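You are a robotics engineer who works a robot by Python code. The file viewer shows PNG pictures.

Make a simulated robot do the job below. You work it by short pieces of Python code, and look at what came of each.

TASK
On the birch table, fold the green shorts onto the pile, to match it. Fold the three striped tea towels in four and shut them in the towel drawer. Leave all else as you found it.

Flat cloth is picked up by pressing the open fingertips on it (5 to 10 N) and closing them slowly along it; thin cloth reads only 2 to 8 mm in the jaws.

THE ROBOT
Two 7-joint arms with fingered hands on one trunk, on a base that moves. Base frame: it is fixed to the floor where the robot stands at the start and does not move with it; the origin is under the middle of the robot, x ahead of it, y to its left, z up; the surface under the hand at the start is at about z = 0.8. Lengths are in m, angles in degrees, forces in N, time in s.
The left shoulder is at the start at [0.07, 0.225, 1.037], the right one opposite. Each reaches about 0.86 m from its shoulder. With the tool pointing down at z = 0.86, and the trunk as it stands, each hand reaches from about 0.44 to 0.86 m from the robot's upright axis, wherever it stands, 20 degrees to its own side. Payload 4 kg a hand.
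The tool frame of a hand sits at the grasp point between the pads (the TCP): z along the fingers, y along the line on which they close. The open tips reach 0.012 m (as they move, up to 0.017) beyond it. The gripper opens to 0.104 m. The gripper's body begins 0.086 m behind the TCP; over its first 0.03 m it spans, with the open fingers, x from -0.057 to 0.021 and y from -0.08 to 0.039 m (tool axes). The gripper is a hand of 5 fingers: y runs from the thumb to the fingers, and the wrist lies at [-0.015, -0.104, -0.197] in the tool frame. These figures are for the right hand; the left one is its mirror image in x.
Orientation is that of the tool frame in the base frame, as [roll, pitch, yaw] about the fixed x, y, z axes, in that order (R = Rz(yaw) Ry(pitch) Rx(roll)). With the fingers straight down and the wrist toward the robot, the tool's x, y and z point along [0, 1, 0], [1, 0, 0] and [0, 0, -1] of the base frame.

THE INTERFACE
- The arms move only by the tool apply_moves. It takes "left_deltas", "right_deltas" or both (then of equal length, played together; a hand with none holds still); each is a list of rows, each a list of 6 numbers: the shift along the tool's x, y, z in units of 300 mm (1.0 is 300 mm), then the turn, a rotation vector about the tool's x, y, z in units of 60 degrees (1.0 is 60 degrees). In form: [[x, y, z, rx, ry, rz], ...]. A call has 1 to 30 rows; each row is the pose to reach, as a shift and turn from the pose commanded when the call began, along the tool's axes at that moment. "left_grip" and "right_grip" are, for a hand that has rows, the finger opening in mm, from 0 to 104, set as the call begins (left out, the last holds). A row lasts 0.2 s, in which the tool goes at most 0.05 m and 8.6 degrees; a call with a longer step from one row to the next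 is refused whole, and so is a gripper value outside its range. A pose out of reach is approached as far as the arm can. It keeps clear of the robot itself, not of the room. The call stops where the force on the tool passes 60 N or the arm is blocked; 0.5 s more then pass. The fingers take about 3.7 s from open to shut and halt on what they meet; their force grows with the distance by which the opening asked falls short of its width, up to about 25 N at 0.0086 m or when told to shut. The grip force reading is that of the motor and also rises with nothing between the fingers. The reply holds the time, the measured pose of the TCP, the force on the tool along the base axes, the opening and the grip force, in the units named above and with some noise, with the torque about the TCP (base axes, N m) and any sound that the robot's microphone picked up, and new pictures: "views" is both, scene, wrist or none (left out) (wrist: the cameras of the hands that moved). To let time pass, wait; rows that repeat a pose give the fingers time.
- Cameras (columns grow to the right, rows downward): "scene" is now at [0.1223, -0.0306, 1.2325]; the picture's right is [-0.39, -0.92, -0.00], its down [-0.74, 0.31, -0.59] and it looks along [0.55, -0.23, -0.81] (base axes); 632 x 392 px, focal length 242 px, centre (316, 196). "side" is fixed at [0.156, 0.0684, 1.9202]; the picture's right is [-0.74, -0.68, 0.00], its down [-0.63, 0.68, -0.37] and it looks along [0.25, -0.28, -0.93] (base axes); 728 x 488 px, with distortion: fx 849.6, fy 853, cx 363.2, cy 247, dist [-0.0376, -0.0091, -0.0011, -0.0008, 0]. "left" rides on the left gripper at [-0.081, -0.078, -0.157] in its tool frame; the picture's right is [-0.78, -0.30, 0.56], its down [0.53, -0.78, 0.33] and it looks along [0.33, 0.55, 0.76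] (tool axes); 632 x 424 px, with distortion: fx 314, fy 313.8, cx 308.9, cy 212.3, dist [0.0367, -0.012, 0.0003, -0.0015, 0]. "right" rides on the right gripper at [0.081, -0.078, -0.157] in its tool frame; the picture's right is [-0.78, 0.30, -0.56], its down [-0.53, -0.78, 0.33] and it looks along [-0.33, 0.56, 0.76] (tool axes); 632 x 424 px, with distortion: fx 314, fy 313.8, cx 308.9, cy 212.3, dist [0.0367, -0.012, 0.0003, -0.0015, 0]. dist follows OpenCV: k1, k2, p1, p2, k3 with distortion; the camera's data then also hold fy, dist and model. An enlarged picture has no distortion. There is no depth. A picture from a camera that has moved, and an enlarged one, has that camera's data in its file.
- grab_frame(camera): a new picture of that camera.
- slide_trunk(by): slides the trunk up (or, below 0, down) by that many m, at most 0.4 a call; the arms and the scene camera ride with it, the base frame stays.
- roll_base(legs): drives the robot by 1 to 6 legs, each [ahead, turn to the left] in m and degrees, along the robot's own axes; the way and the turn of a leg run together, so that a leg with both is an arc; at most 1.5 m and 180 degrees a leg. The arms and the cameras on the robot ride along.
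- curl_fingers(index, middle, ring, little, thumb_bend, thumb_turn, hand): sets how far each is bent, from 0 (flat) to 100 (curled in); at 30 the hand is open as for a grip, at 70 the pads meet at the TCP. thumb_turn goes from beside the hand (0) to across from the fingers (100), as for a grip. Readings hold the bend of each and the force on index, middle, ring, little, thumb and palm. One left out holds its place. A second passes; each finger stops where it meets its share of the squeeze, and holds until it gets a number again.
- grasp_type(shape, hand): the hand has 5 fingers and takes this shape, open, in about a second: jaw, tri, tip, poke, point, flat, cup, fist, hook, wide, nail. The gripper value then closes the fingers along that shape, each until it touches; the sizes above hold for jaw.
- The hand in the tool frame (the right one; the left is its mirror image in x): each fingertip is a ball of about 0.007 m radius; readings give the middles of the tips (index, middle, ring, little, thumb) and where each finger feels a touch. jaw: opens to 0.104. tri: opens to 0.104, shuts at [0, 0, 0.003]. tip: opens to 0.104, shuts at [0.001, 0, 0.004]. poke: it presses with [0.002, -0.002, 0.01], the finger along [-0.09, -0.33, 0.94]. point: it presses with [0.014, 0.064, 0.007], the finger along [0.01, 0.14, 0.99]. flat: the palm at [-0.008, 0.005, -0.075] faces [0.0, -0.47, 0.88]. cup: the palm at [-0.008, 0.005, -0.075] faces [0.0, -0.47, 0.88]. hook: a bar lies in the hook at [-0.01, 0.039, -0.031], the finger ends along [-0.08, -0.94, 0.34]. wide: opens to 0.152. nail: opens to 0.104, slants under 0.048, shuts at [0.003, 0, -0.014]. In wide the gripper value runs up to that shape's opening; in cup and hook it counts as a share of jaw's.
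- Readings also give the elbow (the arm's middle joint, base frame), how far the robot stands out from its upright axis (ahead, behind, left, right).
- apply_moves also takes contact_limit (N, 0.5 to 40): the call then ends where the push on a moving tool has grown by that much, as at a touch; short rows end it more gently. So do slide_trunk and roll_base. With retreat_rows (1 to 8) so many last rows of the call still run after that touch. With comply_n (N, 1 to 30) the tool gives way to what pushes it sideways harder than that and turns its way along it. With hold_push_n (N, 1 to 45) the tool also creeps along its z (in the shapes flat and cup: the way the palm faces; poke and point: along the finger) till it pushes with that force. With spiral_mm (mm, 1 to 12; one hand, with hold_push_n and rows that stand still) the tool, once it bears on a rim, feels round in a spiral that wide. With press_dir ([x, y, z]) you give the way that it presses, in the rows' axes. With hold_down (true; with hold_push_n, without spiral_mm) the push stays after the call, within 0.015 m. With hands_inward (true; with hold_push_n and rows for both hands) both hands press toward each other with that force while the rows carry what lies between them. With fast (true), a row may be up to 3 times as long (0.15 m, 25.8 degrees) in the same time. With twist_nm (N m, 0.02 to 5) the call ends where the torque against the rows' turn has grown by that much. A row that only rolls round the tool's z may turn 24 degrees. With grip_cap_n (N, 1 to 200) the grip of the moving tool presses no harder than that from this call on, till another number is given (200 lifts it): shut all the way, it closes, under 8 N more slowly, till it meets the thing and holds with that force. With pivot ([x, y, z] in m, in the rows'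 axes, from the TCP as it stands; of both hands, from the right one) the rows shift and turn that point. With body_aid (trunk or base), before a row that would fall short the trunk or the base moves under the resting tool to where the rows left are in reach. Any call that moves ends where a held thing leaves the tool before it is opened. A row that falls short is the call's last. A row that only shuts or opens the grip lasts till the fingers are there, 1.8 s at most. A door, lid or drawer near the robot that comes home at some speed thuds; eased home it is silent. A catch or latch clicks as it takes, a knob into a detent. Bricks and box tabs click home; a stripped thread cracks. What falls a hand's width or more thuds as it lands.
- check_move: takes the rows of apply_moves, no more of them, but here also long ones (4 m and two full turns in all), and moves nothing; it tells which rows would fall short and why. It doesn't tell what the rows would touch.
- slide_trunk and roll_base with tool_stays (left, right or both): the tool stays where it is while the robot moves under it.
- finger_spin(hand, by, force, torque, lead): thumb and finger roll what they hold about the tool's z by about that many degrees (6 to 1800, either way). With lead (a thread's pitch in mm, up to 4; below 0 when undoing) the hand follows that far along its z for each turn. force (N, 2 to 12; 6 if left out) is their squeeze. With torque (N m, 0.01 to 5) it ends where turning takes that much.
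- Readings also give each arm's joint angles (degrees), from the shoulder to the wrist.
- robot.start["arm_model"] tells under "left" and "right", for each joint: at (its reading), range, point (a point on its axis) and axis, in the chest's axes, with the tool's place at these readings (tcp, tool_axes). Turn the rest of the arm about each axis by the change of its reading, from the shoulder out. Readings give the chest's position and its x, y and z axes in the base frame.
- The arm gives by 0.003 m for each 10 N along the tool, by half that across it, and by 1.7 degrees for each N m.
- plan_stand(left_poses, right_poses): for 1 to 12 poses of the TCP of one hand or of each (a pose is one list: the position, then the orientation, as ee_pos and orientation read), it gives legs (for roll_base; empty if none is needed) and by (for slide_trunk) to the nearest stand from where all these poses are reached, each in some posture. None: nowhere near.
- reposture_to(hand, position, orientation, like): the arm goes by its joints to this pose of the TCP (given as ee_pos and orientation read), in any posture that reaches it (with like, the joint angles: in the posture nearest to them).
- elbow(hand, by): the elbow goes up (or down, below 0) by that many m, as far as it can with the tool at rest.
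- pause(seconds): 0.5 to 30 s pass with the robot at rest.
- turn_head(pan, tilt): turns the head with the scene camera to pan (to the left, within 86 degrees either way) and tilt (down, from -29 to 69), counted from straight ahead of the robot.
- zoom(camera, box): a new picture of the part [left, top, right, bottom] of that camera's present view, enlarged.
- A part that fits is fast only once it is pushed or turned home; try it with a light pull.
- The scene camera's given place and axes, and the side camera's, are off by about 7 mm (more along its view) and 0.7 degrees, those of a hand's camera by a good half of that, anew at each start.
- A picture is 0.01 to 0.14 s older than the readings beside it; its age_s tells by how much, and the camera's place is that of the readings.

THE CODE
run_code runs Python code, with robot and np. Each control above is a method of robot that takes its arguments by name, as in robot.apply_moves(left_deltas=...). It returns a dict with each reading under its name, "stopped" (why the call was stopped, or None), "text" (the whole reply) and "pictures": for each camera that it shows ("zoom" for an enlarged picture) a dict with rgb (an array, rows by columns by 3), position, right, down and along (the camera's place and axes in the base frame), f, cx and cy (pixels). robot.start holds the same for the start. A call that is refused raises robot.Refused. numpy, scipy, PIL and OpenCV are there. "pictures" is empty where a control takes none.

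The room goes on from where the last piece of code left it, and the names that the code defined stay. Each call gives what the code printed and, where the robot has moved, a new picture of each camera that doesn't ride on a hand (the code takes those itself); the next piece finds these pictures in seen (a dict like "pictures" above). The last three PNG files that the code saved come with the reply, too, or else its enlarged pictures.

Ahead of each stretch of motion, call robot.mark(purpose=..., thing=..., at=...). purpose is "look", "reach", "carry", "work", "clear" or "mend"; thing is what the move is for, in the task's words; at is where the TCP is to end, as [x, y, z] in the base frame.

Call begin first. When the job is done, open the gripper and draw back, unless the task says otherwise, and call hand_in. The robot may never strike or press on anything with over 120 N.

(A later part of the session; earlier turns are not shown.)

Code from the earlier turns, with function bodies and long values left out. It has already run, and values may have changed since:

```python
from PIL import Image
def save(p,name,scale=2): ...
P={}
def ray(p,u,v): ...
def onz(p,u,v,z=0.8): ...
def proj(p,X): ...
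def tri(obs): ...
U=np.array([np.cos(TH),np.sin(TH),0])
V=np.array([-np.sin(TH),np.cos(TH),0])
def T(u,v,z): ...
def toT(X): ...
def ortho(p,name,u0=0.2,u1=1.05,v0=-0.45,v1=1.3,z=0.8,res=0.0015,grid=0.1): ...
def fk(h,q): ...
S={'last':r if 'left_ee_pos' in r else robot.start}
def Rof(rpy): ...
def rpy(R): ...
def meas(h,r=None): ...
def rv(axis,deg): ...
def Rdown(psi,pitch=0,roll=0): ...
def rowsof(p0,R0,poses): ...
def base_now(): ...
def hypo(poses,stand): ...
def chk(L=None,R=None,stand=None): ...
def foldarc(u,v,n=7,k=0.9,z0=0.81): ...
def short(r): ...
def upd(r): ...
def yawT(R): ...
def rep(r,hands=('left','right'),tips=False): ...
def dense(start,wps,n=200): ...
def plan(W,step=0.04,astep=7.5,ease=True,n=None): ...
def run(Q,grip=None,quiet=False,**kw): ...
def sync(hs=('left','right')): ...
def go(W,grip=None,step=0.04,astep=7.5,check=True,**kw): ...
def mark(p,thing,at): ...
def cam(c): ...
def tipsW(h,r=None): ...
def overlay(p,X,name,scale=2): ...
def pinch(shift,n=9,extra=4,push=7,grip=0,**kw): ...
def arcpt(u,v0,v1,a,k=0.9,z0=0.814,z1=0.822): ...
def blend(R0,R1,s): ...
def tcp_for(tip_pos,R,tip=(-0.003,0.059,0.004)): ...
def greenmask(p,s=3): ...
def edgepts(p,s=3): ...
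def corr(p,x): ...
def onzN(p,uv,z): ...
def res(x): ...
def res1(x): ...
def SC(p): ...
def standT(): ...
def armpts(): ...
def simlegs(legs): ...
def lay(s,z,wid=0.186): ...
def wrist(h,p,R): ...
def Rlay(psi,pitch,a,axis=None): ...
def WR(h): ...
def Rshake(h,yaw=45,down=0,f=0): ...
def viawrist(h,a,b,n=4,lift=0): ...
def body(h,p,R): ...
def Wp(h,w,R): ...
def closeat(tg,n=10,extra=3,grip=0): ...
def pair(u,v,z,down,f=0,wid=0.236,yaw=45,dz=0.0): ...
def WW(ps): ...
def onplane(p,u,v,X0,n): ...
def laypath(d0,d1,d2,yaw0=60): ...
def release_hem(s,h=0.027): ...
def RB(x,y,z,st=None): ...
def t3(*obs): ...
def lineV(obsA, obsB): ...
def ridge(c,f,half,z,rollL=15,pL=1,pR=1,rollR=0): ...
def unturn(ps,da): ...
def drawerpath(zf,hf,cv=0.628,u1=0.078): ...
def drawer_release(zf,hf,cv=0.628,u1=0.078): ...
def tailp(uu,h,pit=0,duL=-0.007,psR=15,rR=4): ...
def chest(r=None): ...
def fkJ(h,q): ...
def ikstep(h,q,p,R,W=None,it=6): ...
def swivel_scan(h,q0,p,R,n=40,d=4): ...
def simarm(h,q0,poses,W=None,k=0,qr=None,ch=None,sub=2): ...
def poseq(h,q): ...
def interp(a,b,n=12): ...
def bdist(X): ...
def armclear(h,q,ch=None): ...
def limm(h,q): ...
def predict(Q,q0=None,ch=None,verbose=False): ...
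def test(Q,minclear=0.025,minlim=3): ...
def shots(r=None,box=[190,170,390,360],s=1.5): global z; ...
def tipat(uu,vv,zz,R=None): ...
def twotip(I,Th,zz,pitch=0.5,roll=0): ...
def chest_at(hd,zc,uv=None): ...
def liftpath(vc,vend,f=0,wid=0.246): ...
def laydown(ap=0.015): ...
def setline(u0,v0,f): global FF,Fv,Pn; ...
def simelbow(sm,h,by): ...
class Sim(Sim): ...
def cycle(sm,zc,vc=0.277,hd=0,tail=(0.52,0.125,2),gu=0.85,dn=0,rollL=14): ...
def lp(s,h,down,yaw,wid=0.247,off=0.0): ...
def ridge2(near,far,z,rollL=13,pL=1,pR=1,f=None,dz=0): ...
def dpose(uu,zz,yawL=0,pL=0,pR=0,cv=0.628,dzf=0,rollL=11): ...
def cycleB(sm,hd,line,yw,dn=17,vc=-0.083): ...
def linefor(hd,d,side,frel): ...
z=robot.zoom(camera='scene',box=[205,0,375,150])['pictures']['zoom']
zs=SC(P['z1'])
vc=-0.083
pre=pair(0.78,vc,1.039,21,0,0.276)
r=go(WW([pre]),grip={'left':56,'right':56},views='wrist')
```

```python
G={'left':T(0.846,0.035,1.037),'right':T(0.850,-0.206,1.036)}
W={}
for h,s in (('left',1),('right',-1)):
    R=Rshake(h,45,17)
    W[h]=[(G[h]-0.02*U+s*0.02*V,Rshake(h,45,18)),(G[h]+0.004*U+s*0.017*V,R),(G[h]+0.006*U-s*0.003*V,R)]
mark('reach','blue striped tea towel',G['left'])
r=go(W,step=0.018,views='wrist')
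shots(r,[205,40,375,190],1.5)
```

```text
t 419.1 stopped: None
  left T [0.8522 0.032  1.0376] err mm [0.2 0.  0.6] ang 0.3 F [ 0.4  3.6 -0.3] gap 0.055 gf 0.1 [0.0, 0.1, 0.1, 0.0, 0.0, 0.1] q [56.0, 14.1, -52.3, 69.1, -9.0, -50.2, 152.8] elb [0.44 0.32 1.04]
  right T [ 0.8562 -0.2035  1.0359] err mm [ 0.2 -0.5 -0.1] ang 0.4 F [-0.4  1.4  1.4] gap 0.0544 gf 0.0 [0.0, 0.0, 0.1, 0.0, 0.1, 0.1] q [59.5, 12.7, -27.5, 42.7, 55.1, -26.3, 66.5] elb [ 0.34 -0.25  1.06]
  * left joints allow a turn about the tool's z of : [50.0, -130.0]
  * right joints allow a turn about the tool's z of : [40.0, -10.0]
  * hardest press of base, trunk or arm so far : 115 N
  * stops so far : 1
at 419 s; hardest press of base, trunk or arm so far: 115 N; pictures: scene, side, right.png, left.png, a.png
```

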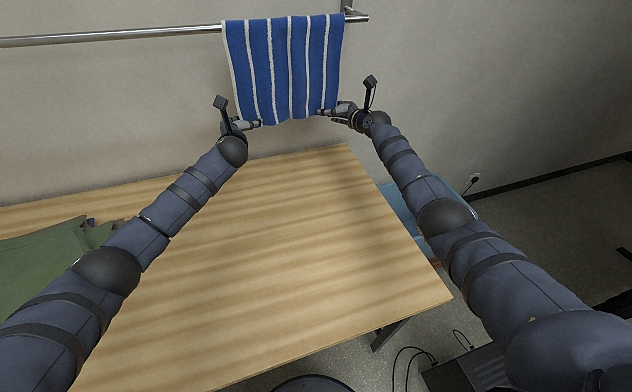

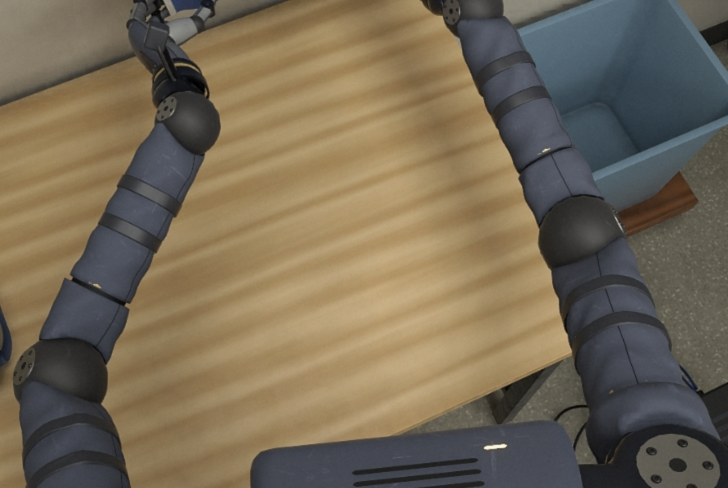

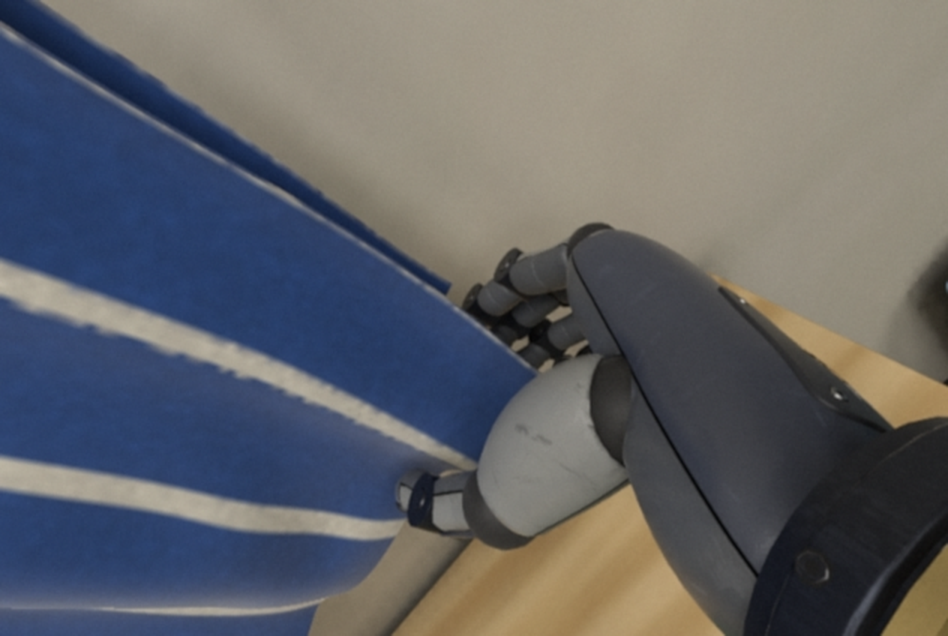

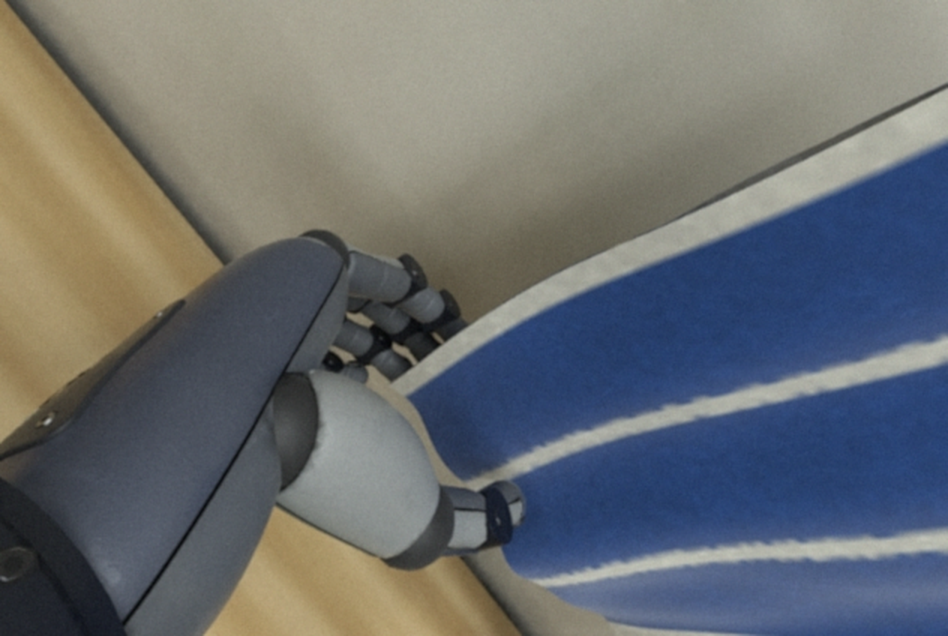

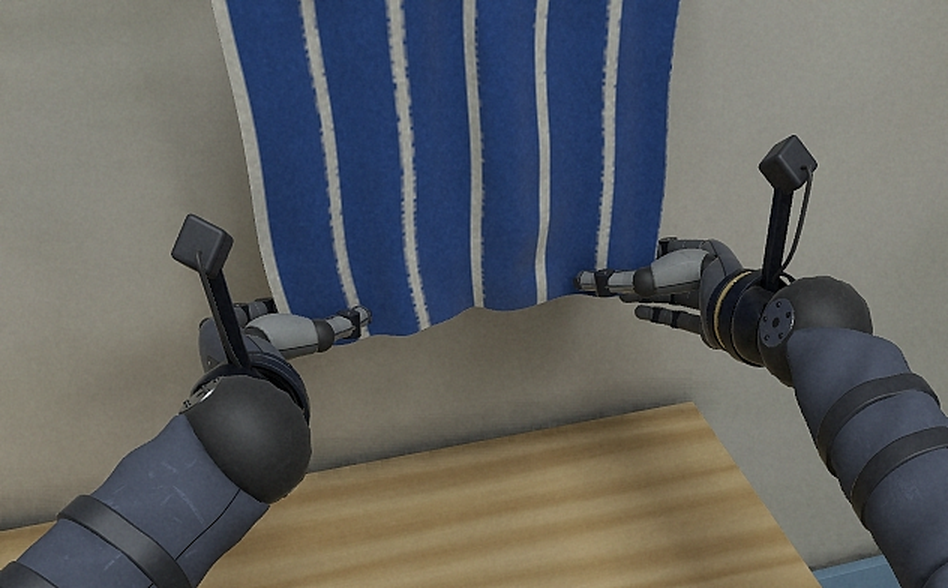

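```python
mark('work','blue striped tea towel',T(0.78,0.038,1.07))
r=closeat({'left':G['left']+0.002*U,'right':G['right']+0.001*U})
vc=-0.085
r=go(WW([pair(0.78,vc,1.07,21,0,0.243,45)]),step=0.025,views='wrist')
shots(r,[205,0,375,170],1.5)
```

```text
t 424.6 stopped: None
  left T [0.8478 0.0347 1.0369] err mm [-0.2 -0.3 -0.1] ang 0.3 F [ 1.4  1.5 -0.7] gap 0.0 gf 25.2 [0.0, 0.0, 0.0, 0.0, 0.1, 0.0] q [55.3, 14.8, -52.1, 70.7, -9.0, -50.8, 152.7] elb [0.44 0.33 1.04]
  right T [ 0.8513 -0.206   1.0355] err mm [ 0.3  0.  -0.5] ang 0.4 F [-0.5  2.2  1.4] gap 0.0 gf 25.7 [0.0, 0.0, 0.1, 0.0, 0.0, 0.0] q [58.4, 13.6, -27.3, 44.9, 54.1, -27.0, 67.8] elb [ 0.33 -0.25  1.06]
  * left_mean force : [1.88, 0.83, -0.71]
  * right_mean force : [0.56, 2.06, 1.29]
  * left joints allow a turn about the tool's z of : [50.0, -140.0]
  * right joints allow a turn about the tool's z of : [50.0, -10.0]
  * hardest press of base, trunk or arm so far : 115 N
  * stops so far : 1
t 426.1 stopped: None
  left T [0.7792 0.0366 1.0701] err mm [-0.8  0.1  0.1] ang 0.4 F [ 1.9  1.1 -1.7] gap 0.0 gf 24.7 [0.1, 0.0, 0.0, 0.0, 0.1, 0.0] q [53.2, 19.4, -51.2, 90.9, -2.6, -68.1, 148.5] elb [0.43 0.36 1.03]
  right T [ 0.7794 -0.2069  1.0697] err mm [-0.6 -0.4 -0.3] ang 0.2 F [-0.6  2.   1.6] gap 0.0 gf 24.7 [0.0, 0.1, 0.0, 0.0, 0.0, 0.0] q [48.7, 22.8, -24.9, 74.7, 40.0, -43.9, 89.9] elb [ 0.28 -0.29  1.03]
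  * left joints allow a turn about the tool's z of : [100.0, -120.0]
  * right joints allow a turn about the tool's z of : [80.0, -30.0]
  * hardest press of base, trunk or arm so far : 115 N
  * stops so far : 1
at 426 s; hardest press of base, trunk or arm so far: 115 N; pictures: scene, side, right.png, left.png, a.png
```

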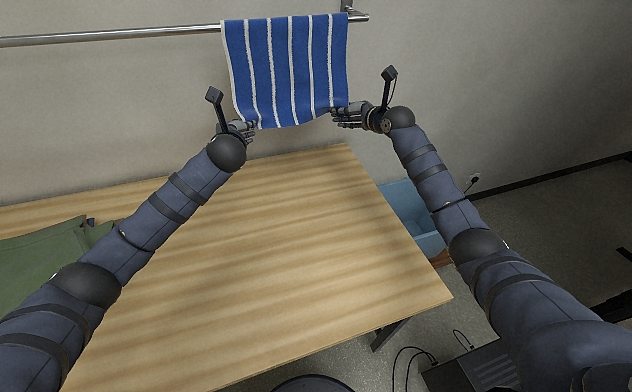

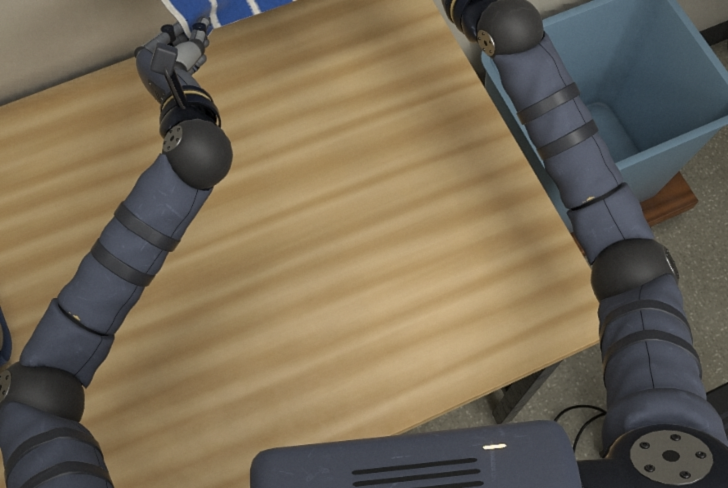

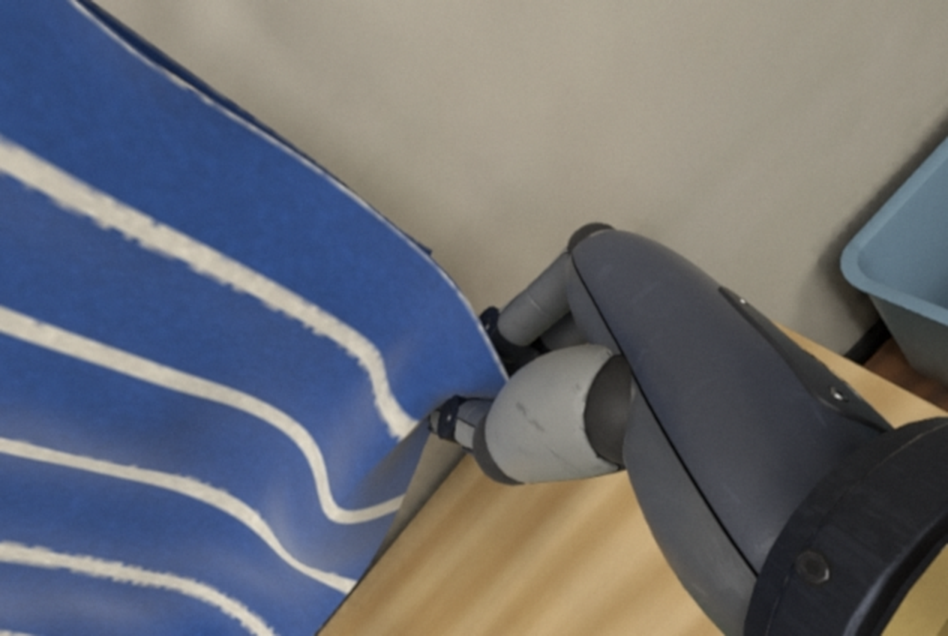

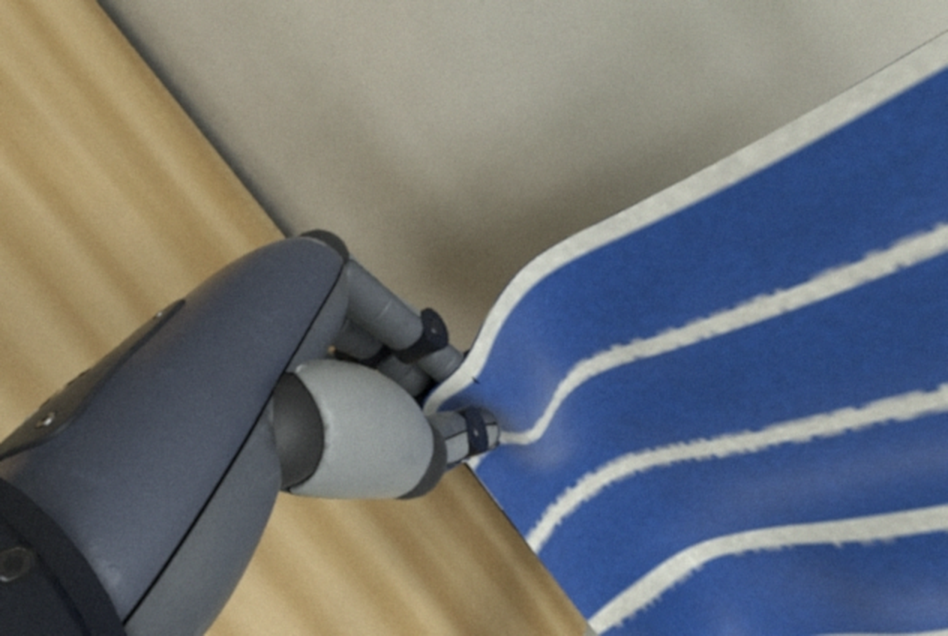

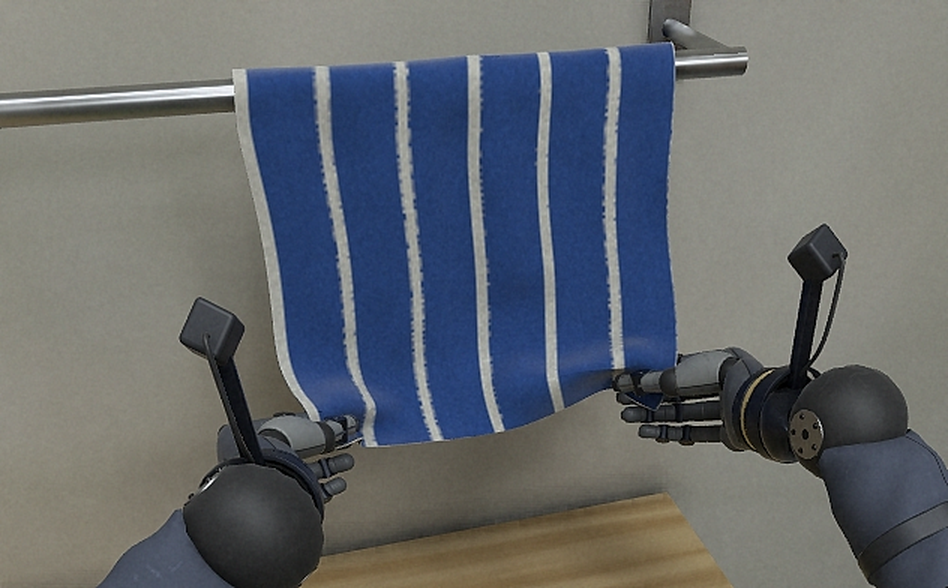

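```python
def liftW(line,yw,vc=-0.085,wid=0.246):
    setline(*line)
    return [pair(0.71,vc,1.19,30,0,0.243,52),pair(0.69,vc,1.38,35,0,0.244,60),pair(0.655,vc+0.01,1.55,25,0,0.245,60),pair(0.585,vc+0.03,1.66,12,0,0.246,60)],[pair(0.545,(vc+line[1])/2+0.02,1.50,14,line[2]/2,0.247,(60+yw)/2),lp(0,0.48,15,yw)]
def layW(yw,ap=0.01): return [lp(0.003,0.437,20,yw),lp(0.04,0.40,25,yw-2),lp(0.132,0.31,38,72),lp(0.235+ap,0.207,50,62),lp(0.245+ap,0.176,55,58),lp(0.19+ap,0.16,60,55),lp(0.11+ap,0.115,67,50)]
for line,yw in [((0.497,0.078,-5),84),((0.507,0.078,-5),84),((0.507,0.078,-5),80),((0.515,0.06,-5),84)]:
    sm=Sim(); sm.log=None
    a,b=liftW(line,yw)
    sm.go('lift',WW(a)); sm.go('lower',WW(b)); sm.go('lay',WW(layW(yw)+[lp(0.075,0.072,73,46),lp(0.045,0.031,78,42)]))
    print(line,yw); sm.show()
```

```text
(0.497, 0.078, -5) 84
lift l (0.124, 'pile', 4) (13.3, 6) 1.039 -71 [ 121.    9.  -29.   71.   38. -100.  120.]
lift r (0.165, 'table', 4) (24.1, 6) 1.028 -48 [120.  20. -21.  49.  62. -88.  88.]
lower l (0.111, 'pile', 4) (7.1, 4) 0.991 -94 [ 37.  26.  20. 137.  74. -94. 104.]
lower r (0.153, 'table', 4) (13.5, 4) 1.015 -77 [ 44.  26.  -7. 131.  69. -77. 106.]
lay l (0.052, 'table', 4) (6.5, 4) 0.914 -83 [  12.   21.  -14.  113.   24. -104.  118.]
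lay r (0.068, 'table', 14) (12.9, 4) 0.947 -72 [ 30.  19. -40. 102.  31. -98. 128.]
(0.507, 0.078, -5) 84
lift l (0.124, 'pile', 4) (13.3, 6) 1.039 -71 [ 121.    9.  -29.   71.   38. -100.  120.]
lift r (0.165, 'table', 4) (24.1, 6) 1.028 -48 [120.  20. -21.  49.  62. -88.  88.]
lower l (0.111, 'pile', 4) (8.9, 4) 0.992 -93 [ 37.  26.  19. 135.  73. -93. 102.]
lower r (0.154, 'table', 4) (15.4, 4) 1.017 -77 [ 45.  26.  -7. 129.  68. -77. 105.]
lay l (0.054, 'table', 4) (8.3, 4) 0.917 -82 [  14.   21.  -15.  111.   25. -104.  118.]
lay r (0.068, 'table', 14) (14.8, 4) 0.95 -71 [ 31.  19. -41.  99.  32. -97. 127.]
(0.507, 0.078, -5) 80
lift l (0.124, 'pile', 4) (13.3, 6) 1.039 -71 [ 121.    9.  -29.   71.   38. -100.  120.]
lift r (0.165, 'table', 4) (24.1, 6) 1.028 -48 [120.  20. -21.  49.  62. -88.  88.]
lower l (0.114, 'pile', 4) (6.3, 4) 0.995 -93 [ 38.  27.  18. 138.  70. -93. 106.]
lower r (0.16, 'table', 4) (12.8, 4) 1.023 -77 [ 46.  27.  -9. 131.  64. -77. 110.]
lay l (0.056, 'table', 4) (5.7, 4) 0.919 -81 [  14.   22.  -15.  111.   26. -103.  119.]
lay r (0.068, 'table', 14) (12.3, 4) 0.953 -70 [ 32.  19. -42.  99.  33. -97. 128.]
(0.515, 0.06, -5) 84
lift l (0.124, 'pile', 4) (13.3, 6) 1.039 -71 [ 121.    9.  -29.   71.   38. -100.  120.]
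lift r (0.165, 'table', 4) (24.1, 6) 1.028 -48 [120.  20. -21.  49.  62. -88.  88.]
lower l (0.111, 'pile', 4) (9.4, 4) 0.994 -90 [ 38.  26.  15. 135.  70. -90. 103.]
lower r (0.154, 'table', 4) (18.0, 4) 1.016 -77 [ 45.  26.  -5. 126.  71. -77. 102.]
lay l (0.058, 'table', 4) (8.8, 4) 0.921 -80 [  17.   21.  -18.  108.   25. -103.  120.]
lay r (0.068, 'table', 14) (17.5, 4) 0.953 -71 [ 31.  20. -39.  98.  33. -97. 125.]
at 426 s; hardest press of base, trunk or arm so far: 115 N; pictures: none, as the robot has not moved
```

```python
a,b=liftW((0.502,0.075,-5),84)
Q=plan(WW(a+b),0.04,7.5); s=test(Q); print(len(Q['left']),s,S['pred'])
if not s:
    mark('carry','blue striped tea towel',b[-1][0][0])
    r=run(Q,views='wrist')
    shots(r,[130,0,450,330],1.5)
```

```text
28 {} {'left': {'clear': (0.11, 'pile', 4), 'row': 26, 'lim': (7.8, 4), 'limrow': 27, 'q': array([ 38.,  25.,  19., 136.,  73., -94., 103.]), 'elb': array([0.374, 0.42 , 0.991]), 'minz': np.float64(0.991)}, 'right': {'clear': (0.152, 'table', 4), 'row': 27, 'lim': (14.6, 4), 'limrow': 27, 'q': array([ 45.,  26.,  -6., 129.,  69., -77., 105.]), 'elb': array([ 0.26 , -0.309,  1.015]), 'minz': np.float64(1.015)}}
t 432.5 stopped: None
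  left T [0.5125 0.1977 1.2815] err mm [-0.3 -0.3  0.5] ang 0.5 F [0.5 3.6 0.1] gap 0.0 gf 25.1 [0.1, 0.0, 0.1, 0.0, 0.1, 0.1] q [30.7, 43.0, 14.1, 136.6, 78.5, -74.3, 108.0] elb [0.33 0.51 1.02]
  right T [ 0.4914 -0.0485  1.2809] err mm [ 0.2 -0.5 -0.1] ang 0.2 F [-0.6  0.7  2. ] gap 0.0 gf 24.6 [0.0, 0.0, 0.0, 0.0, 0.1, 0.0] q [44.6, 26.4, -6.5, 129.3, 69.5, -77.0, 105.1] elb [ 0.26 -0.31  1.02]
  * left joints allow a turn about the tool's z of : [260.0, -120.0]
  * right joints allow a turn about the tool's z of : [130.0, -250.0]
  * hardest press of base, trunk or arm so far : 115 N
  * stops so far : 1
at 434 s; hardest press of base, trunk or arm so far: 115 N; pictures: scene, side, right.png, left.png, a.png
```

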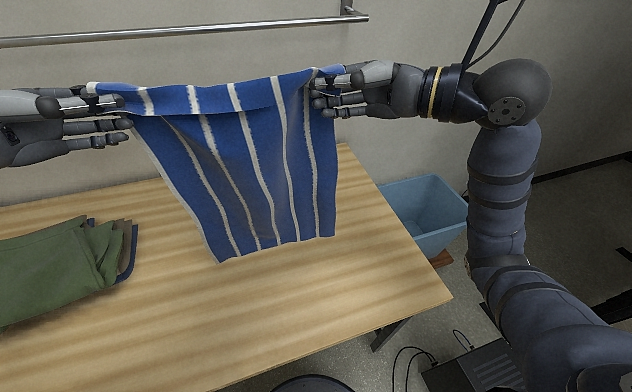

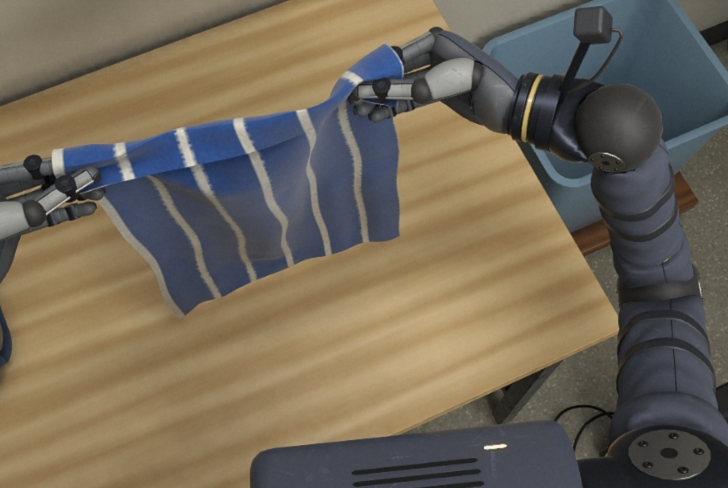

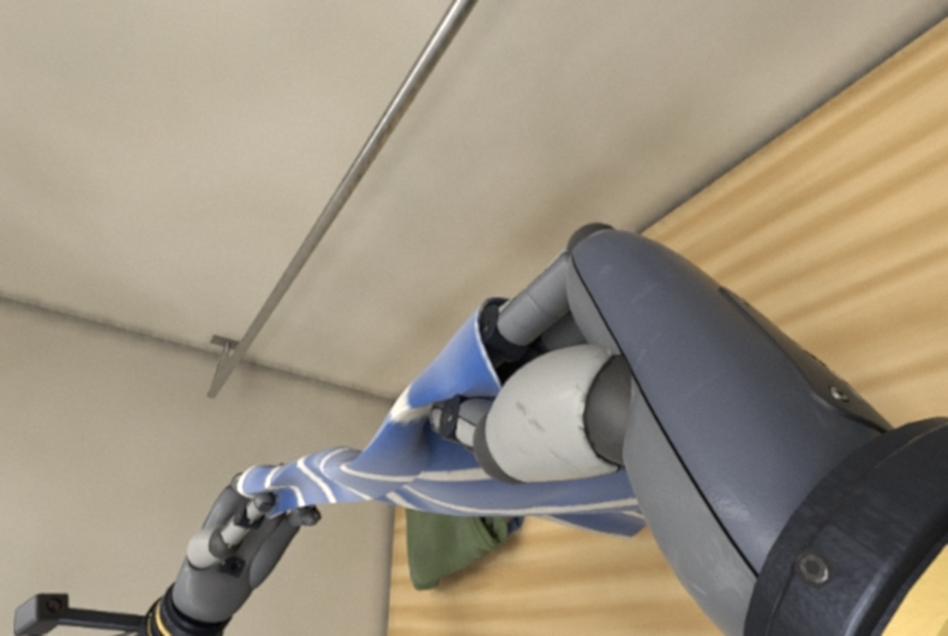

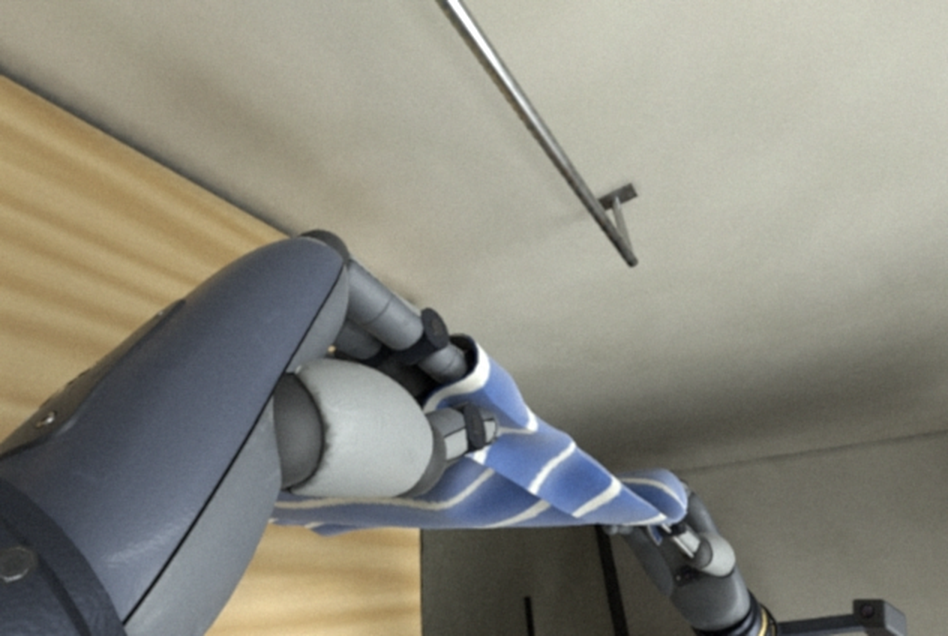

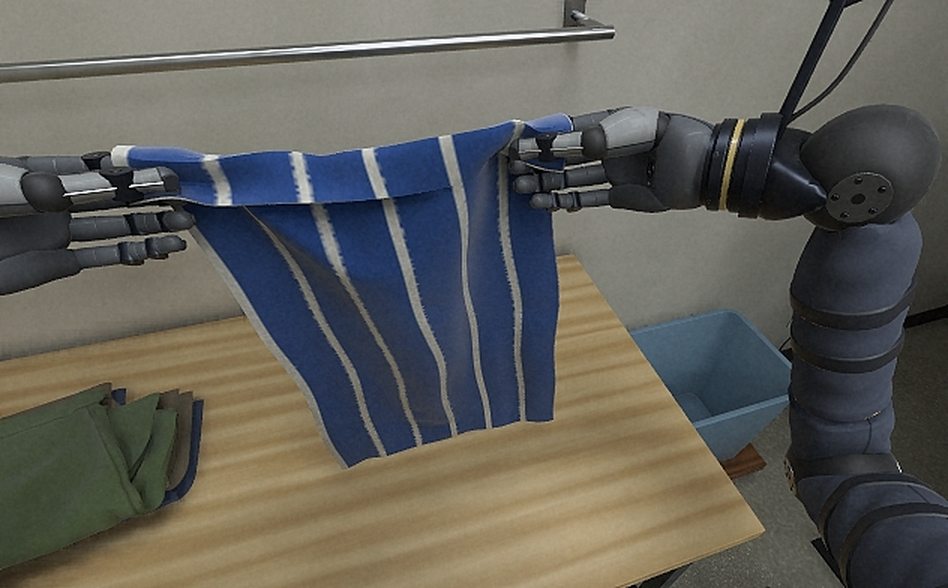

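```python
sd=cam('side'); zs=SC(z)
print('tail L',t3((zs,1.5,343,468),(sd,1,184,315)))
print('tail R',t3((zs,1.5,554,420),(sd,1,399,237)))
print('s2',t3((zs,1.5,420,446),(sd,1,254,281)),'s4',t3((zs,1.5,490,428),(sd,1,329,255)))
Q=plan(WW(layW(84)),0.03,7.5); s=test(Q); print(len(Q['left']),s,S['pred'])
```

```text
tail L (array([0.5069, 0.1983, 0.8829]), array([0.0019, 0.0019]))
tail R (array([ 0.4974, -0.1027,  0.8662]), array([0.0002, 0.0002]))
s2 (array([0.5252, 0.0977, 0.8527]), array([0.0003, 0.0003])) s4 (array([ 0.5103, -0.006 ,  0.8725]), array([0.0001, 0.0001]))
21 {} {'left': {'clear': (0.105, 'pile', 5), 'row': 14, 'lim': (7.0, 4), 'limrow': 1, 'q': array([ 27.,  34., -22., 108.,  42., -91., 124.]), 'elb': array([0.327, 0.461, 0.974]), 'minz': np.float64(0.974)}, 'right': {'clear': (0.112, 'table', 4), 'row': 20, 'lim': (14.0, 4), 'limrow': 1, 'q': array([ 38.,  18., -34.,  97.,  37., -91., 121.]), 'elb': array([ 0.254, -0.258,  0.974]), 'minz': np.float64(0.974)}}
at 435 s; hardest press of base, trunk or arm so far: 115 N; pictures: scene, side
```

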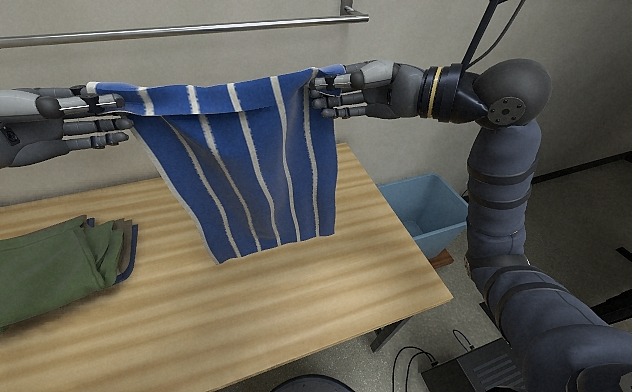

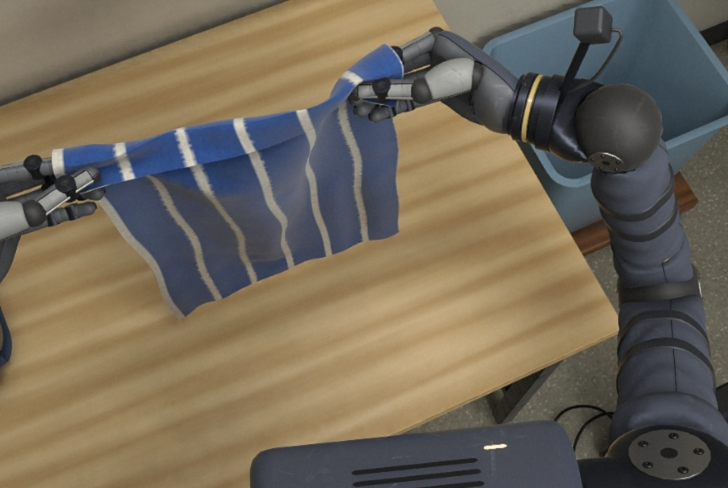

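```python
z=robot.zoom(camera='scene',box=[190,190,360,290])['pictures']['zoom']; save(z,'a.png',1.5)
z2=robot.zoom(camera='side',box=[150,180,430,350])['pictures']['zoom']; save(z2,'b.png',1.5)
print(z.get('age_s'),z2.get('age_s'))
```

```text
0.039 0.023
at 435 s; hardest press of base, trunk or arm so far: 115 N; pictures: a.png, b.png
```

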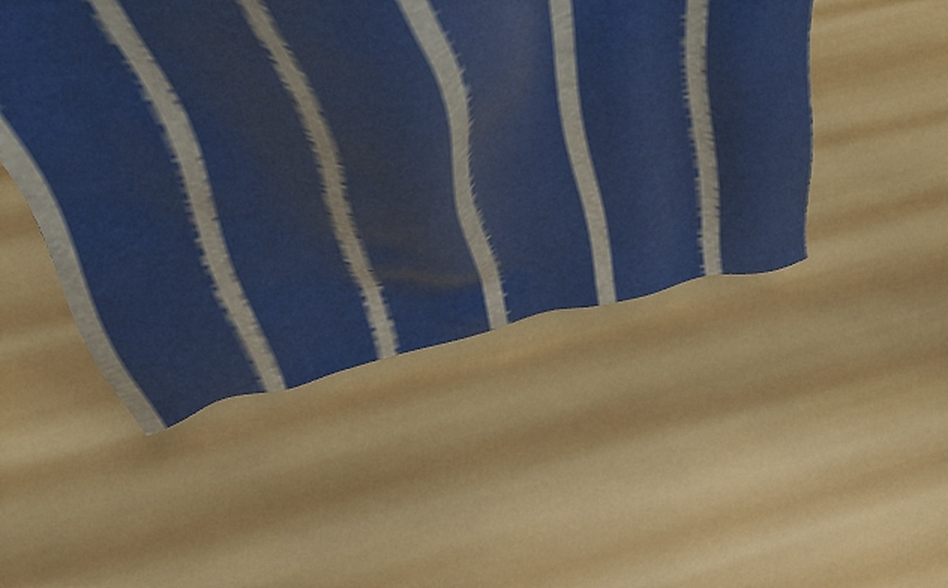

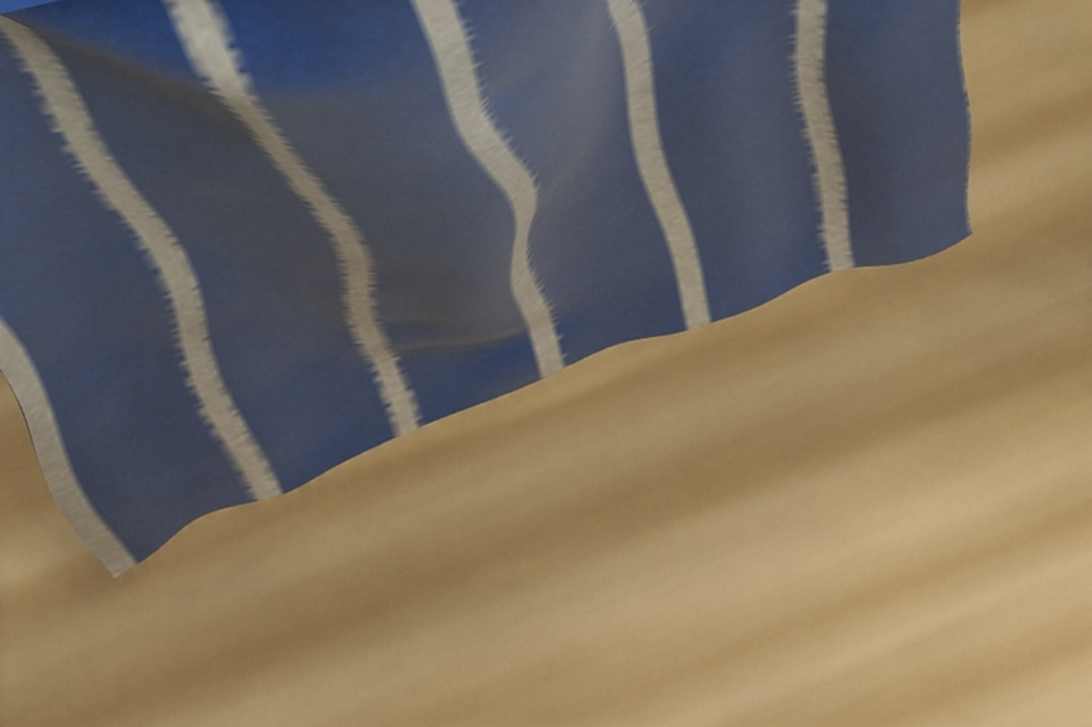

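```python
zs=SC(z)
for nm,a,b in [('L',(146,436),(115,577)),('s1',(274,391),(267,497)),('s2',(387,357),(407,431)),('s3',(498,326),(552,373)),('s4',(606,304),(699,326)),('s5',(712,276),(841,269)),('R',(808,258),(973,233))]:
    print(nm,t3((zs,1.5,*a),(z2,1.5,*b)))
```

```text
L (array([0.514 , 0.2068, 0.8569]), array([0.0003, 0.0003]))
s1 (array([0.5204, 0.1506, 0.854 ]), array([0.0005, 0.0005]))
s2 (array([0.5246, 0.0986, 0.849 ]), array([0.0006, 0.0006]))
s3 (array([0.5224, 0.0452, 0.8524]), array([0.0006, 0.0006]))
s4 (array([ 0.5166, -0.0072,  0.8545]), array([0.0009, 0.0009]))
s5 (array([ 0.5162, -0.0612,  0.8531]), array([0.0008, 0.0008]))
R (array([ 0.5069, -0.1076,  0.8603]), array([0.0007, 0.0007]))
at 435 s; hardest press of base, trunk or arm so far: 115 N; pictures: none, as the robot has not moved
```

```python
Q=plan(WW(layW(84)),0.03,7.5); s=test(Q); print(len(Q['left']),s)
if not s:
    mark('work','blue striped tea towel',Q['left'][-1][0])
    r=run(Q,views='wrist')
    P['l']=r['pictures']['left'];P['r']=r['pictures']['right']
    im=np.concatenate([P['l']['rgb'],P['r']['rgb']],1); Image.fromarray(im.astype(np.uint8)).save('c.png')
    z=robot.zoom(camera='scene',box=[170,130,400,310])['pictures']['zoom']; save(z,'a.png',1.5)
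    sd=cam('side'); ortho(sd,'b.png',0.44,0.86,-0.2,0.3,0.803,0.0005,0.02)
```

```text
21 {}
t 439.3 stopped: None
  left T [0.6319 0.1879 0.9167] err mm [-0.4  0.3  0.7] ang 0.1 F [ 1.4  0.5 -1.2] gap 0.0 gf 25.5 [0.1, 0.0, 0.1, 0.0, 0.0, 0.0] q [26.4, 33.7, -21.6, 108.3, 41.5, -90.7, 124.1] elb [0.33 0.46 0.97]
  right T [ 0.6108 -0.0588  0.916 ] err mm [ 0.  -0.3 -0. ] ang 0.2 F [-0.   1.6  1. ] gap 0.0 gf 25.4 [0.0, 0.0, 0.1, 0.0, 0.1, 0.0] q [37.6, 17.9, -33.8, 96.7, 36.4, -91.1, 120.3] elb [ 0.25 -0.26  0.97]
  * left joints allow a turn about the tool's z of : [360.0, -70.0]
  * right joints allow a turn about the tool's z of : [80.0, -360.0]
  * hardest press of base, trunk or arm so far : 115 N
  * stops so far : 1
at 439 s; hardest press of base, trunk or arm so far: 115 N; pictures: scene, side, c.png, a.png, b.png
```

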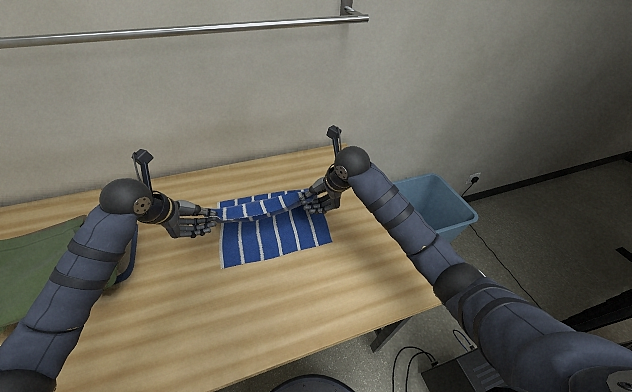

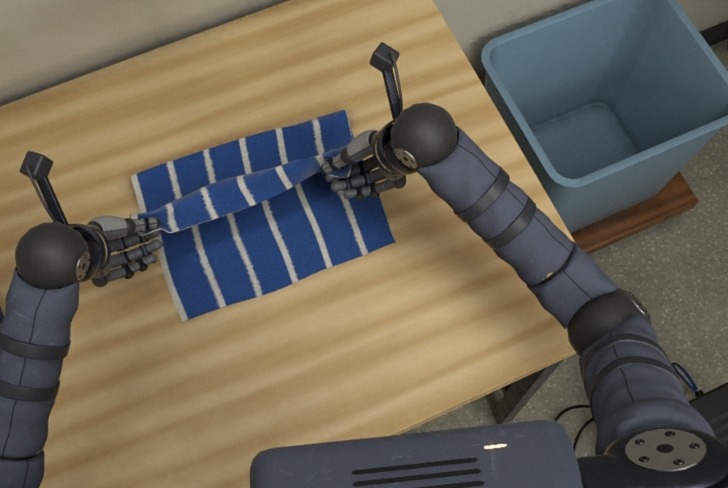

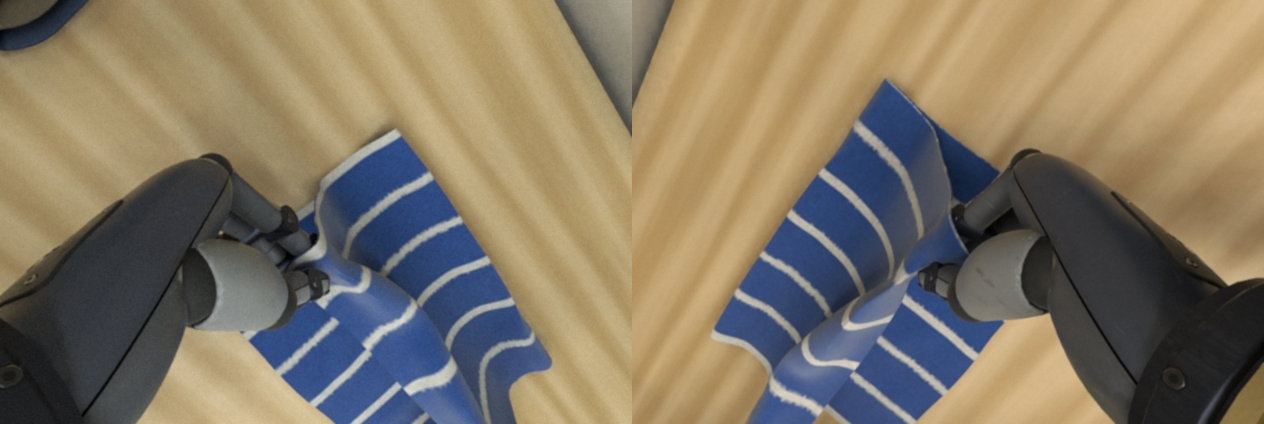

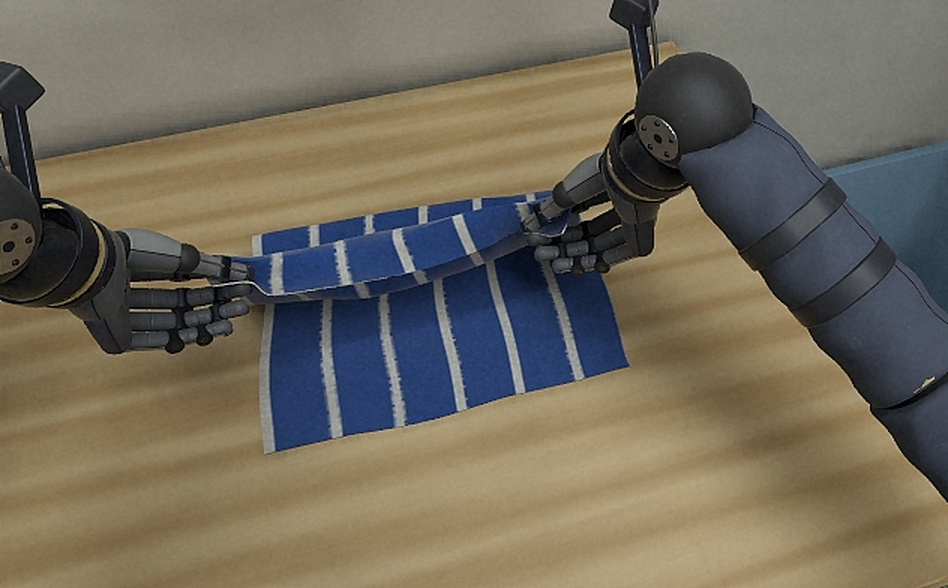

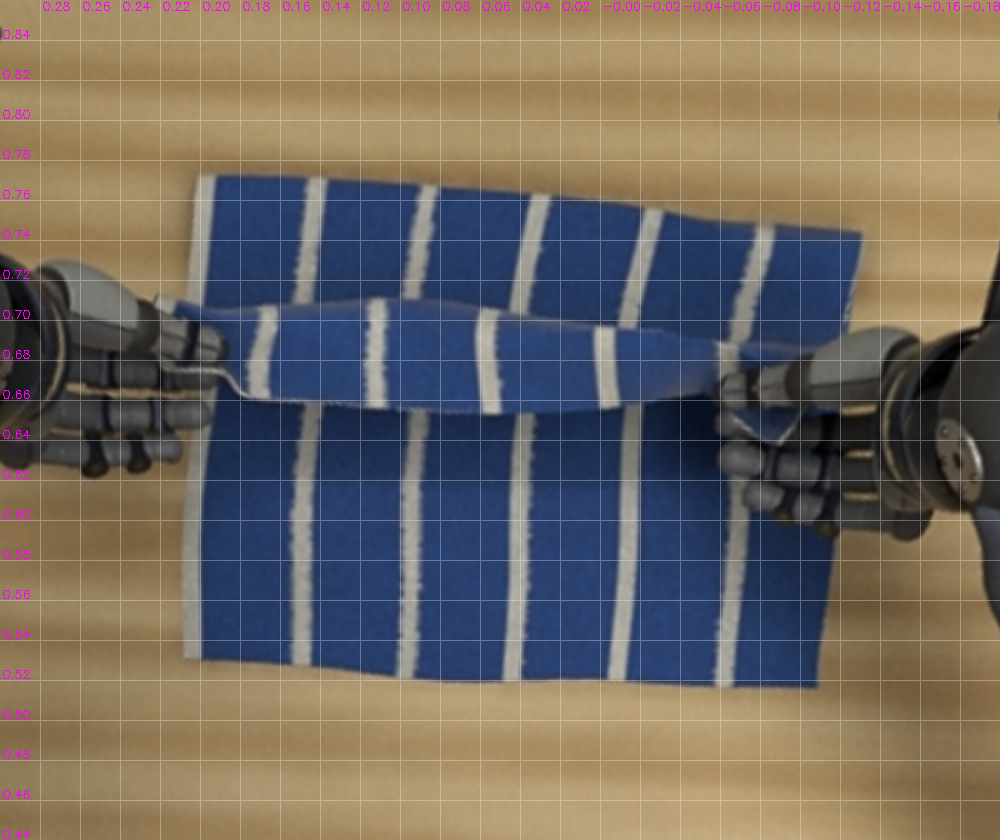

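```python
setline(0.522,0.049,-3)
Q=plan(WW([lp(0.052,0.072,73,46,0.25,0.003),lp(0.019,0.031,78,42,0.252)]),0.02,7.5); s=test(Q); print(len(Q['left']),s,S['pred'])
if not s:
    mark('work','blue striped tea towel',Q['left'][-1][0])
    r=run(Q,views='wrist')
    P['l']=r['pictures']['left'];P['r']=r['pictures']['right']
    im=np.concatenate([P['l']['rgb'],P['r']['rgb']],1); Image.fromarray(im.astype(np.uint8)).save('c.png')
    z=robot.zoom(camera='scene',box=[170,150,400,310])['pictures']['zoom']; save(z,'a.png',1.5)
    sd=cam('side'); ortho(sd,'b.png',0.44,0.86,-0.2,0.3,0.803,0.0005,0.02)
```

```text
8 {} {'left': {'clear': (0.068, 'table', 14), 'row': 7, 'lim': (16.5, 6), 'limrow': 7, 'q': array([ 19.,  31., -30., 113.,  33., -99., 135.]), 'elb': array([0.292, 0.451, 0.947]), 'minz': np.float64(0.947)}, 'right': {'clear': (0.068, 'table', 14), 'row': 7, 'lim': (18.4, 6), 'limrow': 7, 'q': array([ 30.,  22., -38., 101.,  34., -97., 123.]), 'elb': array([ 0.21 , -0.271,  0.953]), 'minz': np.float64(0.953)}}
t 441.4 stopped: None
  left T [0.5475 0.1738 0.8326] err mm [-0.1  0.   0.6] ang 0.3 F [0.7 1.1 1. ] gap 0.0 gf 25.1 [0.0, 0.0, 0.1, 0.0, 0.0, 0.1] q [18.6, 30.4, -29.2, 113.0, 32.6, -99.3, 135.2] elb [0.29 0.45 0.94]
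  right T [ 0.5344 -0.0777  0.8318] err mm [ 0.1  0.2 -0.2] ang 0.1 F [-0.2  1.3  1.6] gap 0.0 gf 24.5 [0.0, 0.0, 0.0, 0.0, 0.0, 0.0] q [29.8, 22.5, -38.2, 100.8, 34.5, -96.6, 122.9] elb [ 0.21 -0.27  0.95]
  * left joints allow a turn about the tool's z of : [360.0, -50.0]
  * right joints allow a turn about the tool's z of : [70.0, -360.0]
  * hardest press of base, trunk or arm so far : 115 N
  * stops so far : 1
at 441 s; hardest press of base, trunk or arm so far: 115 N; pictures: scene, side, c.png, a.png, b.png
```

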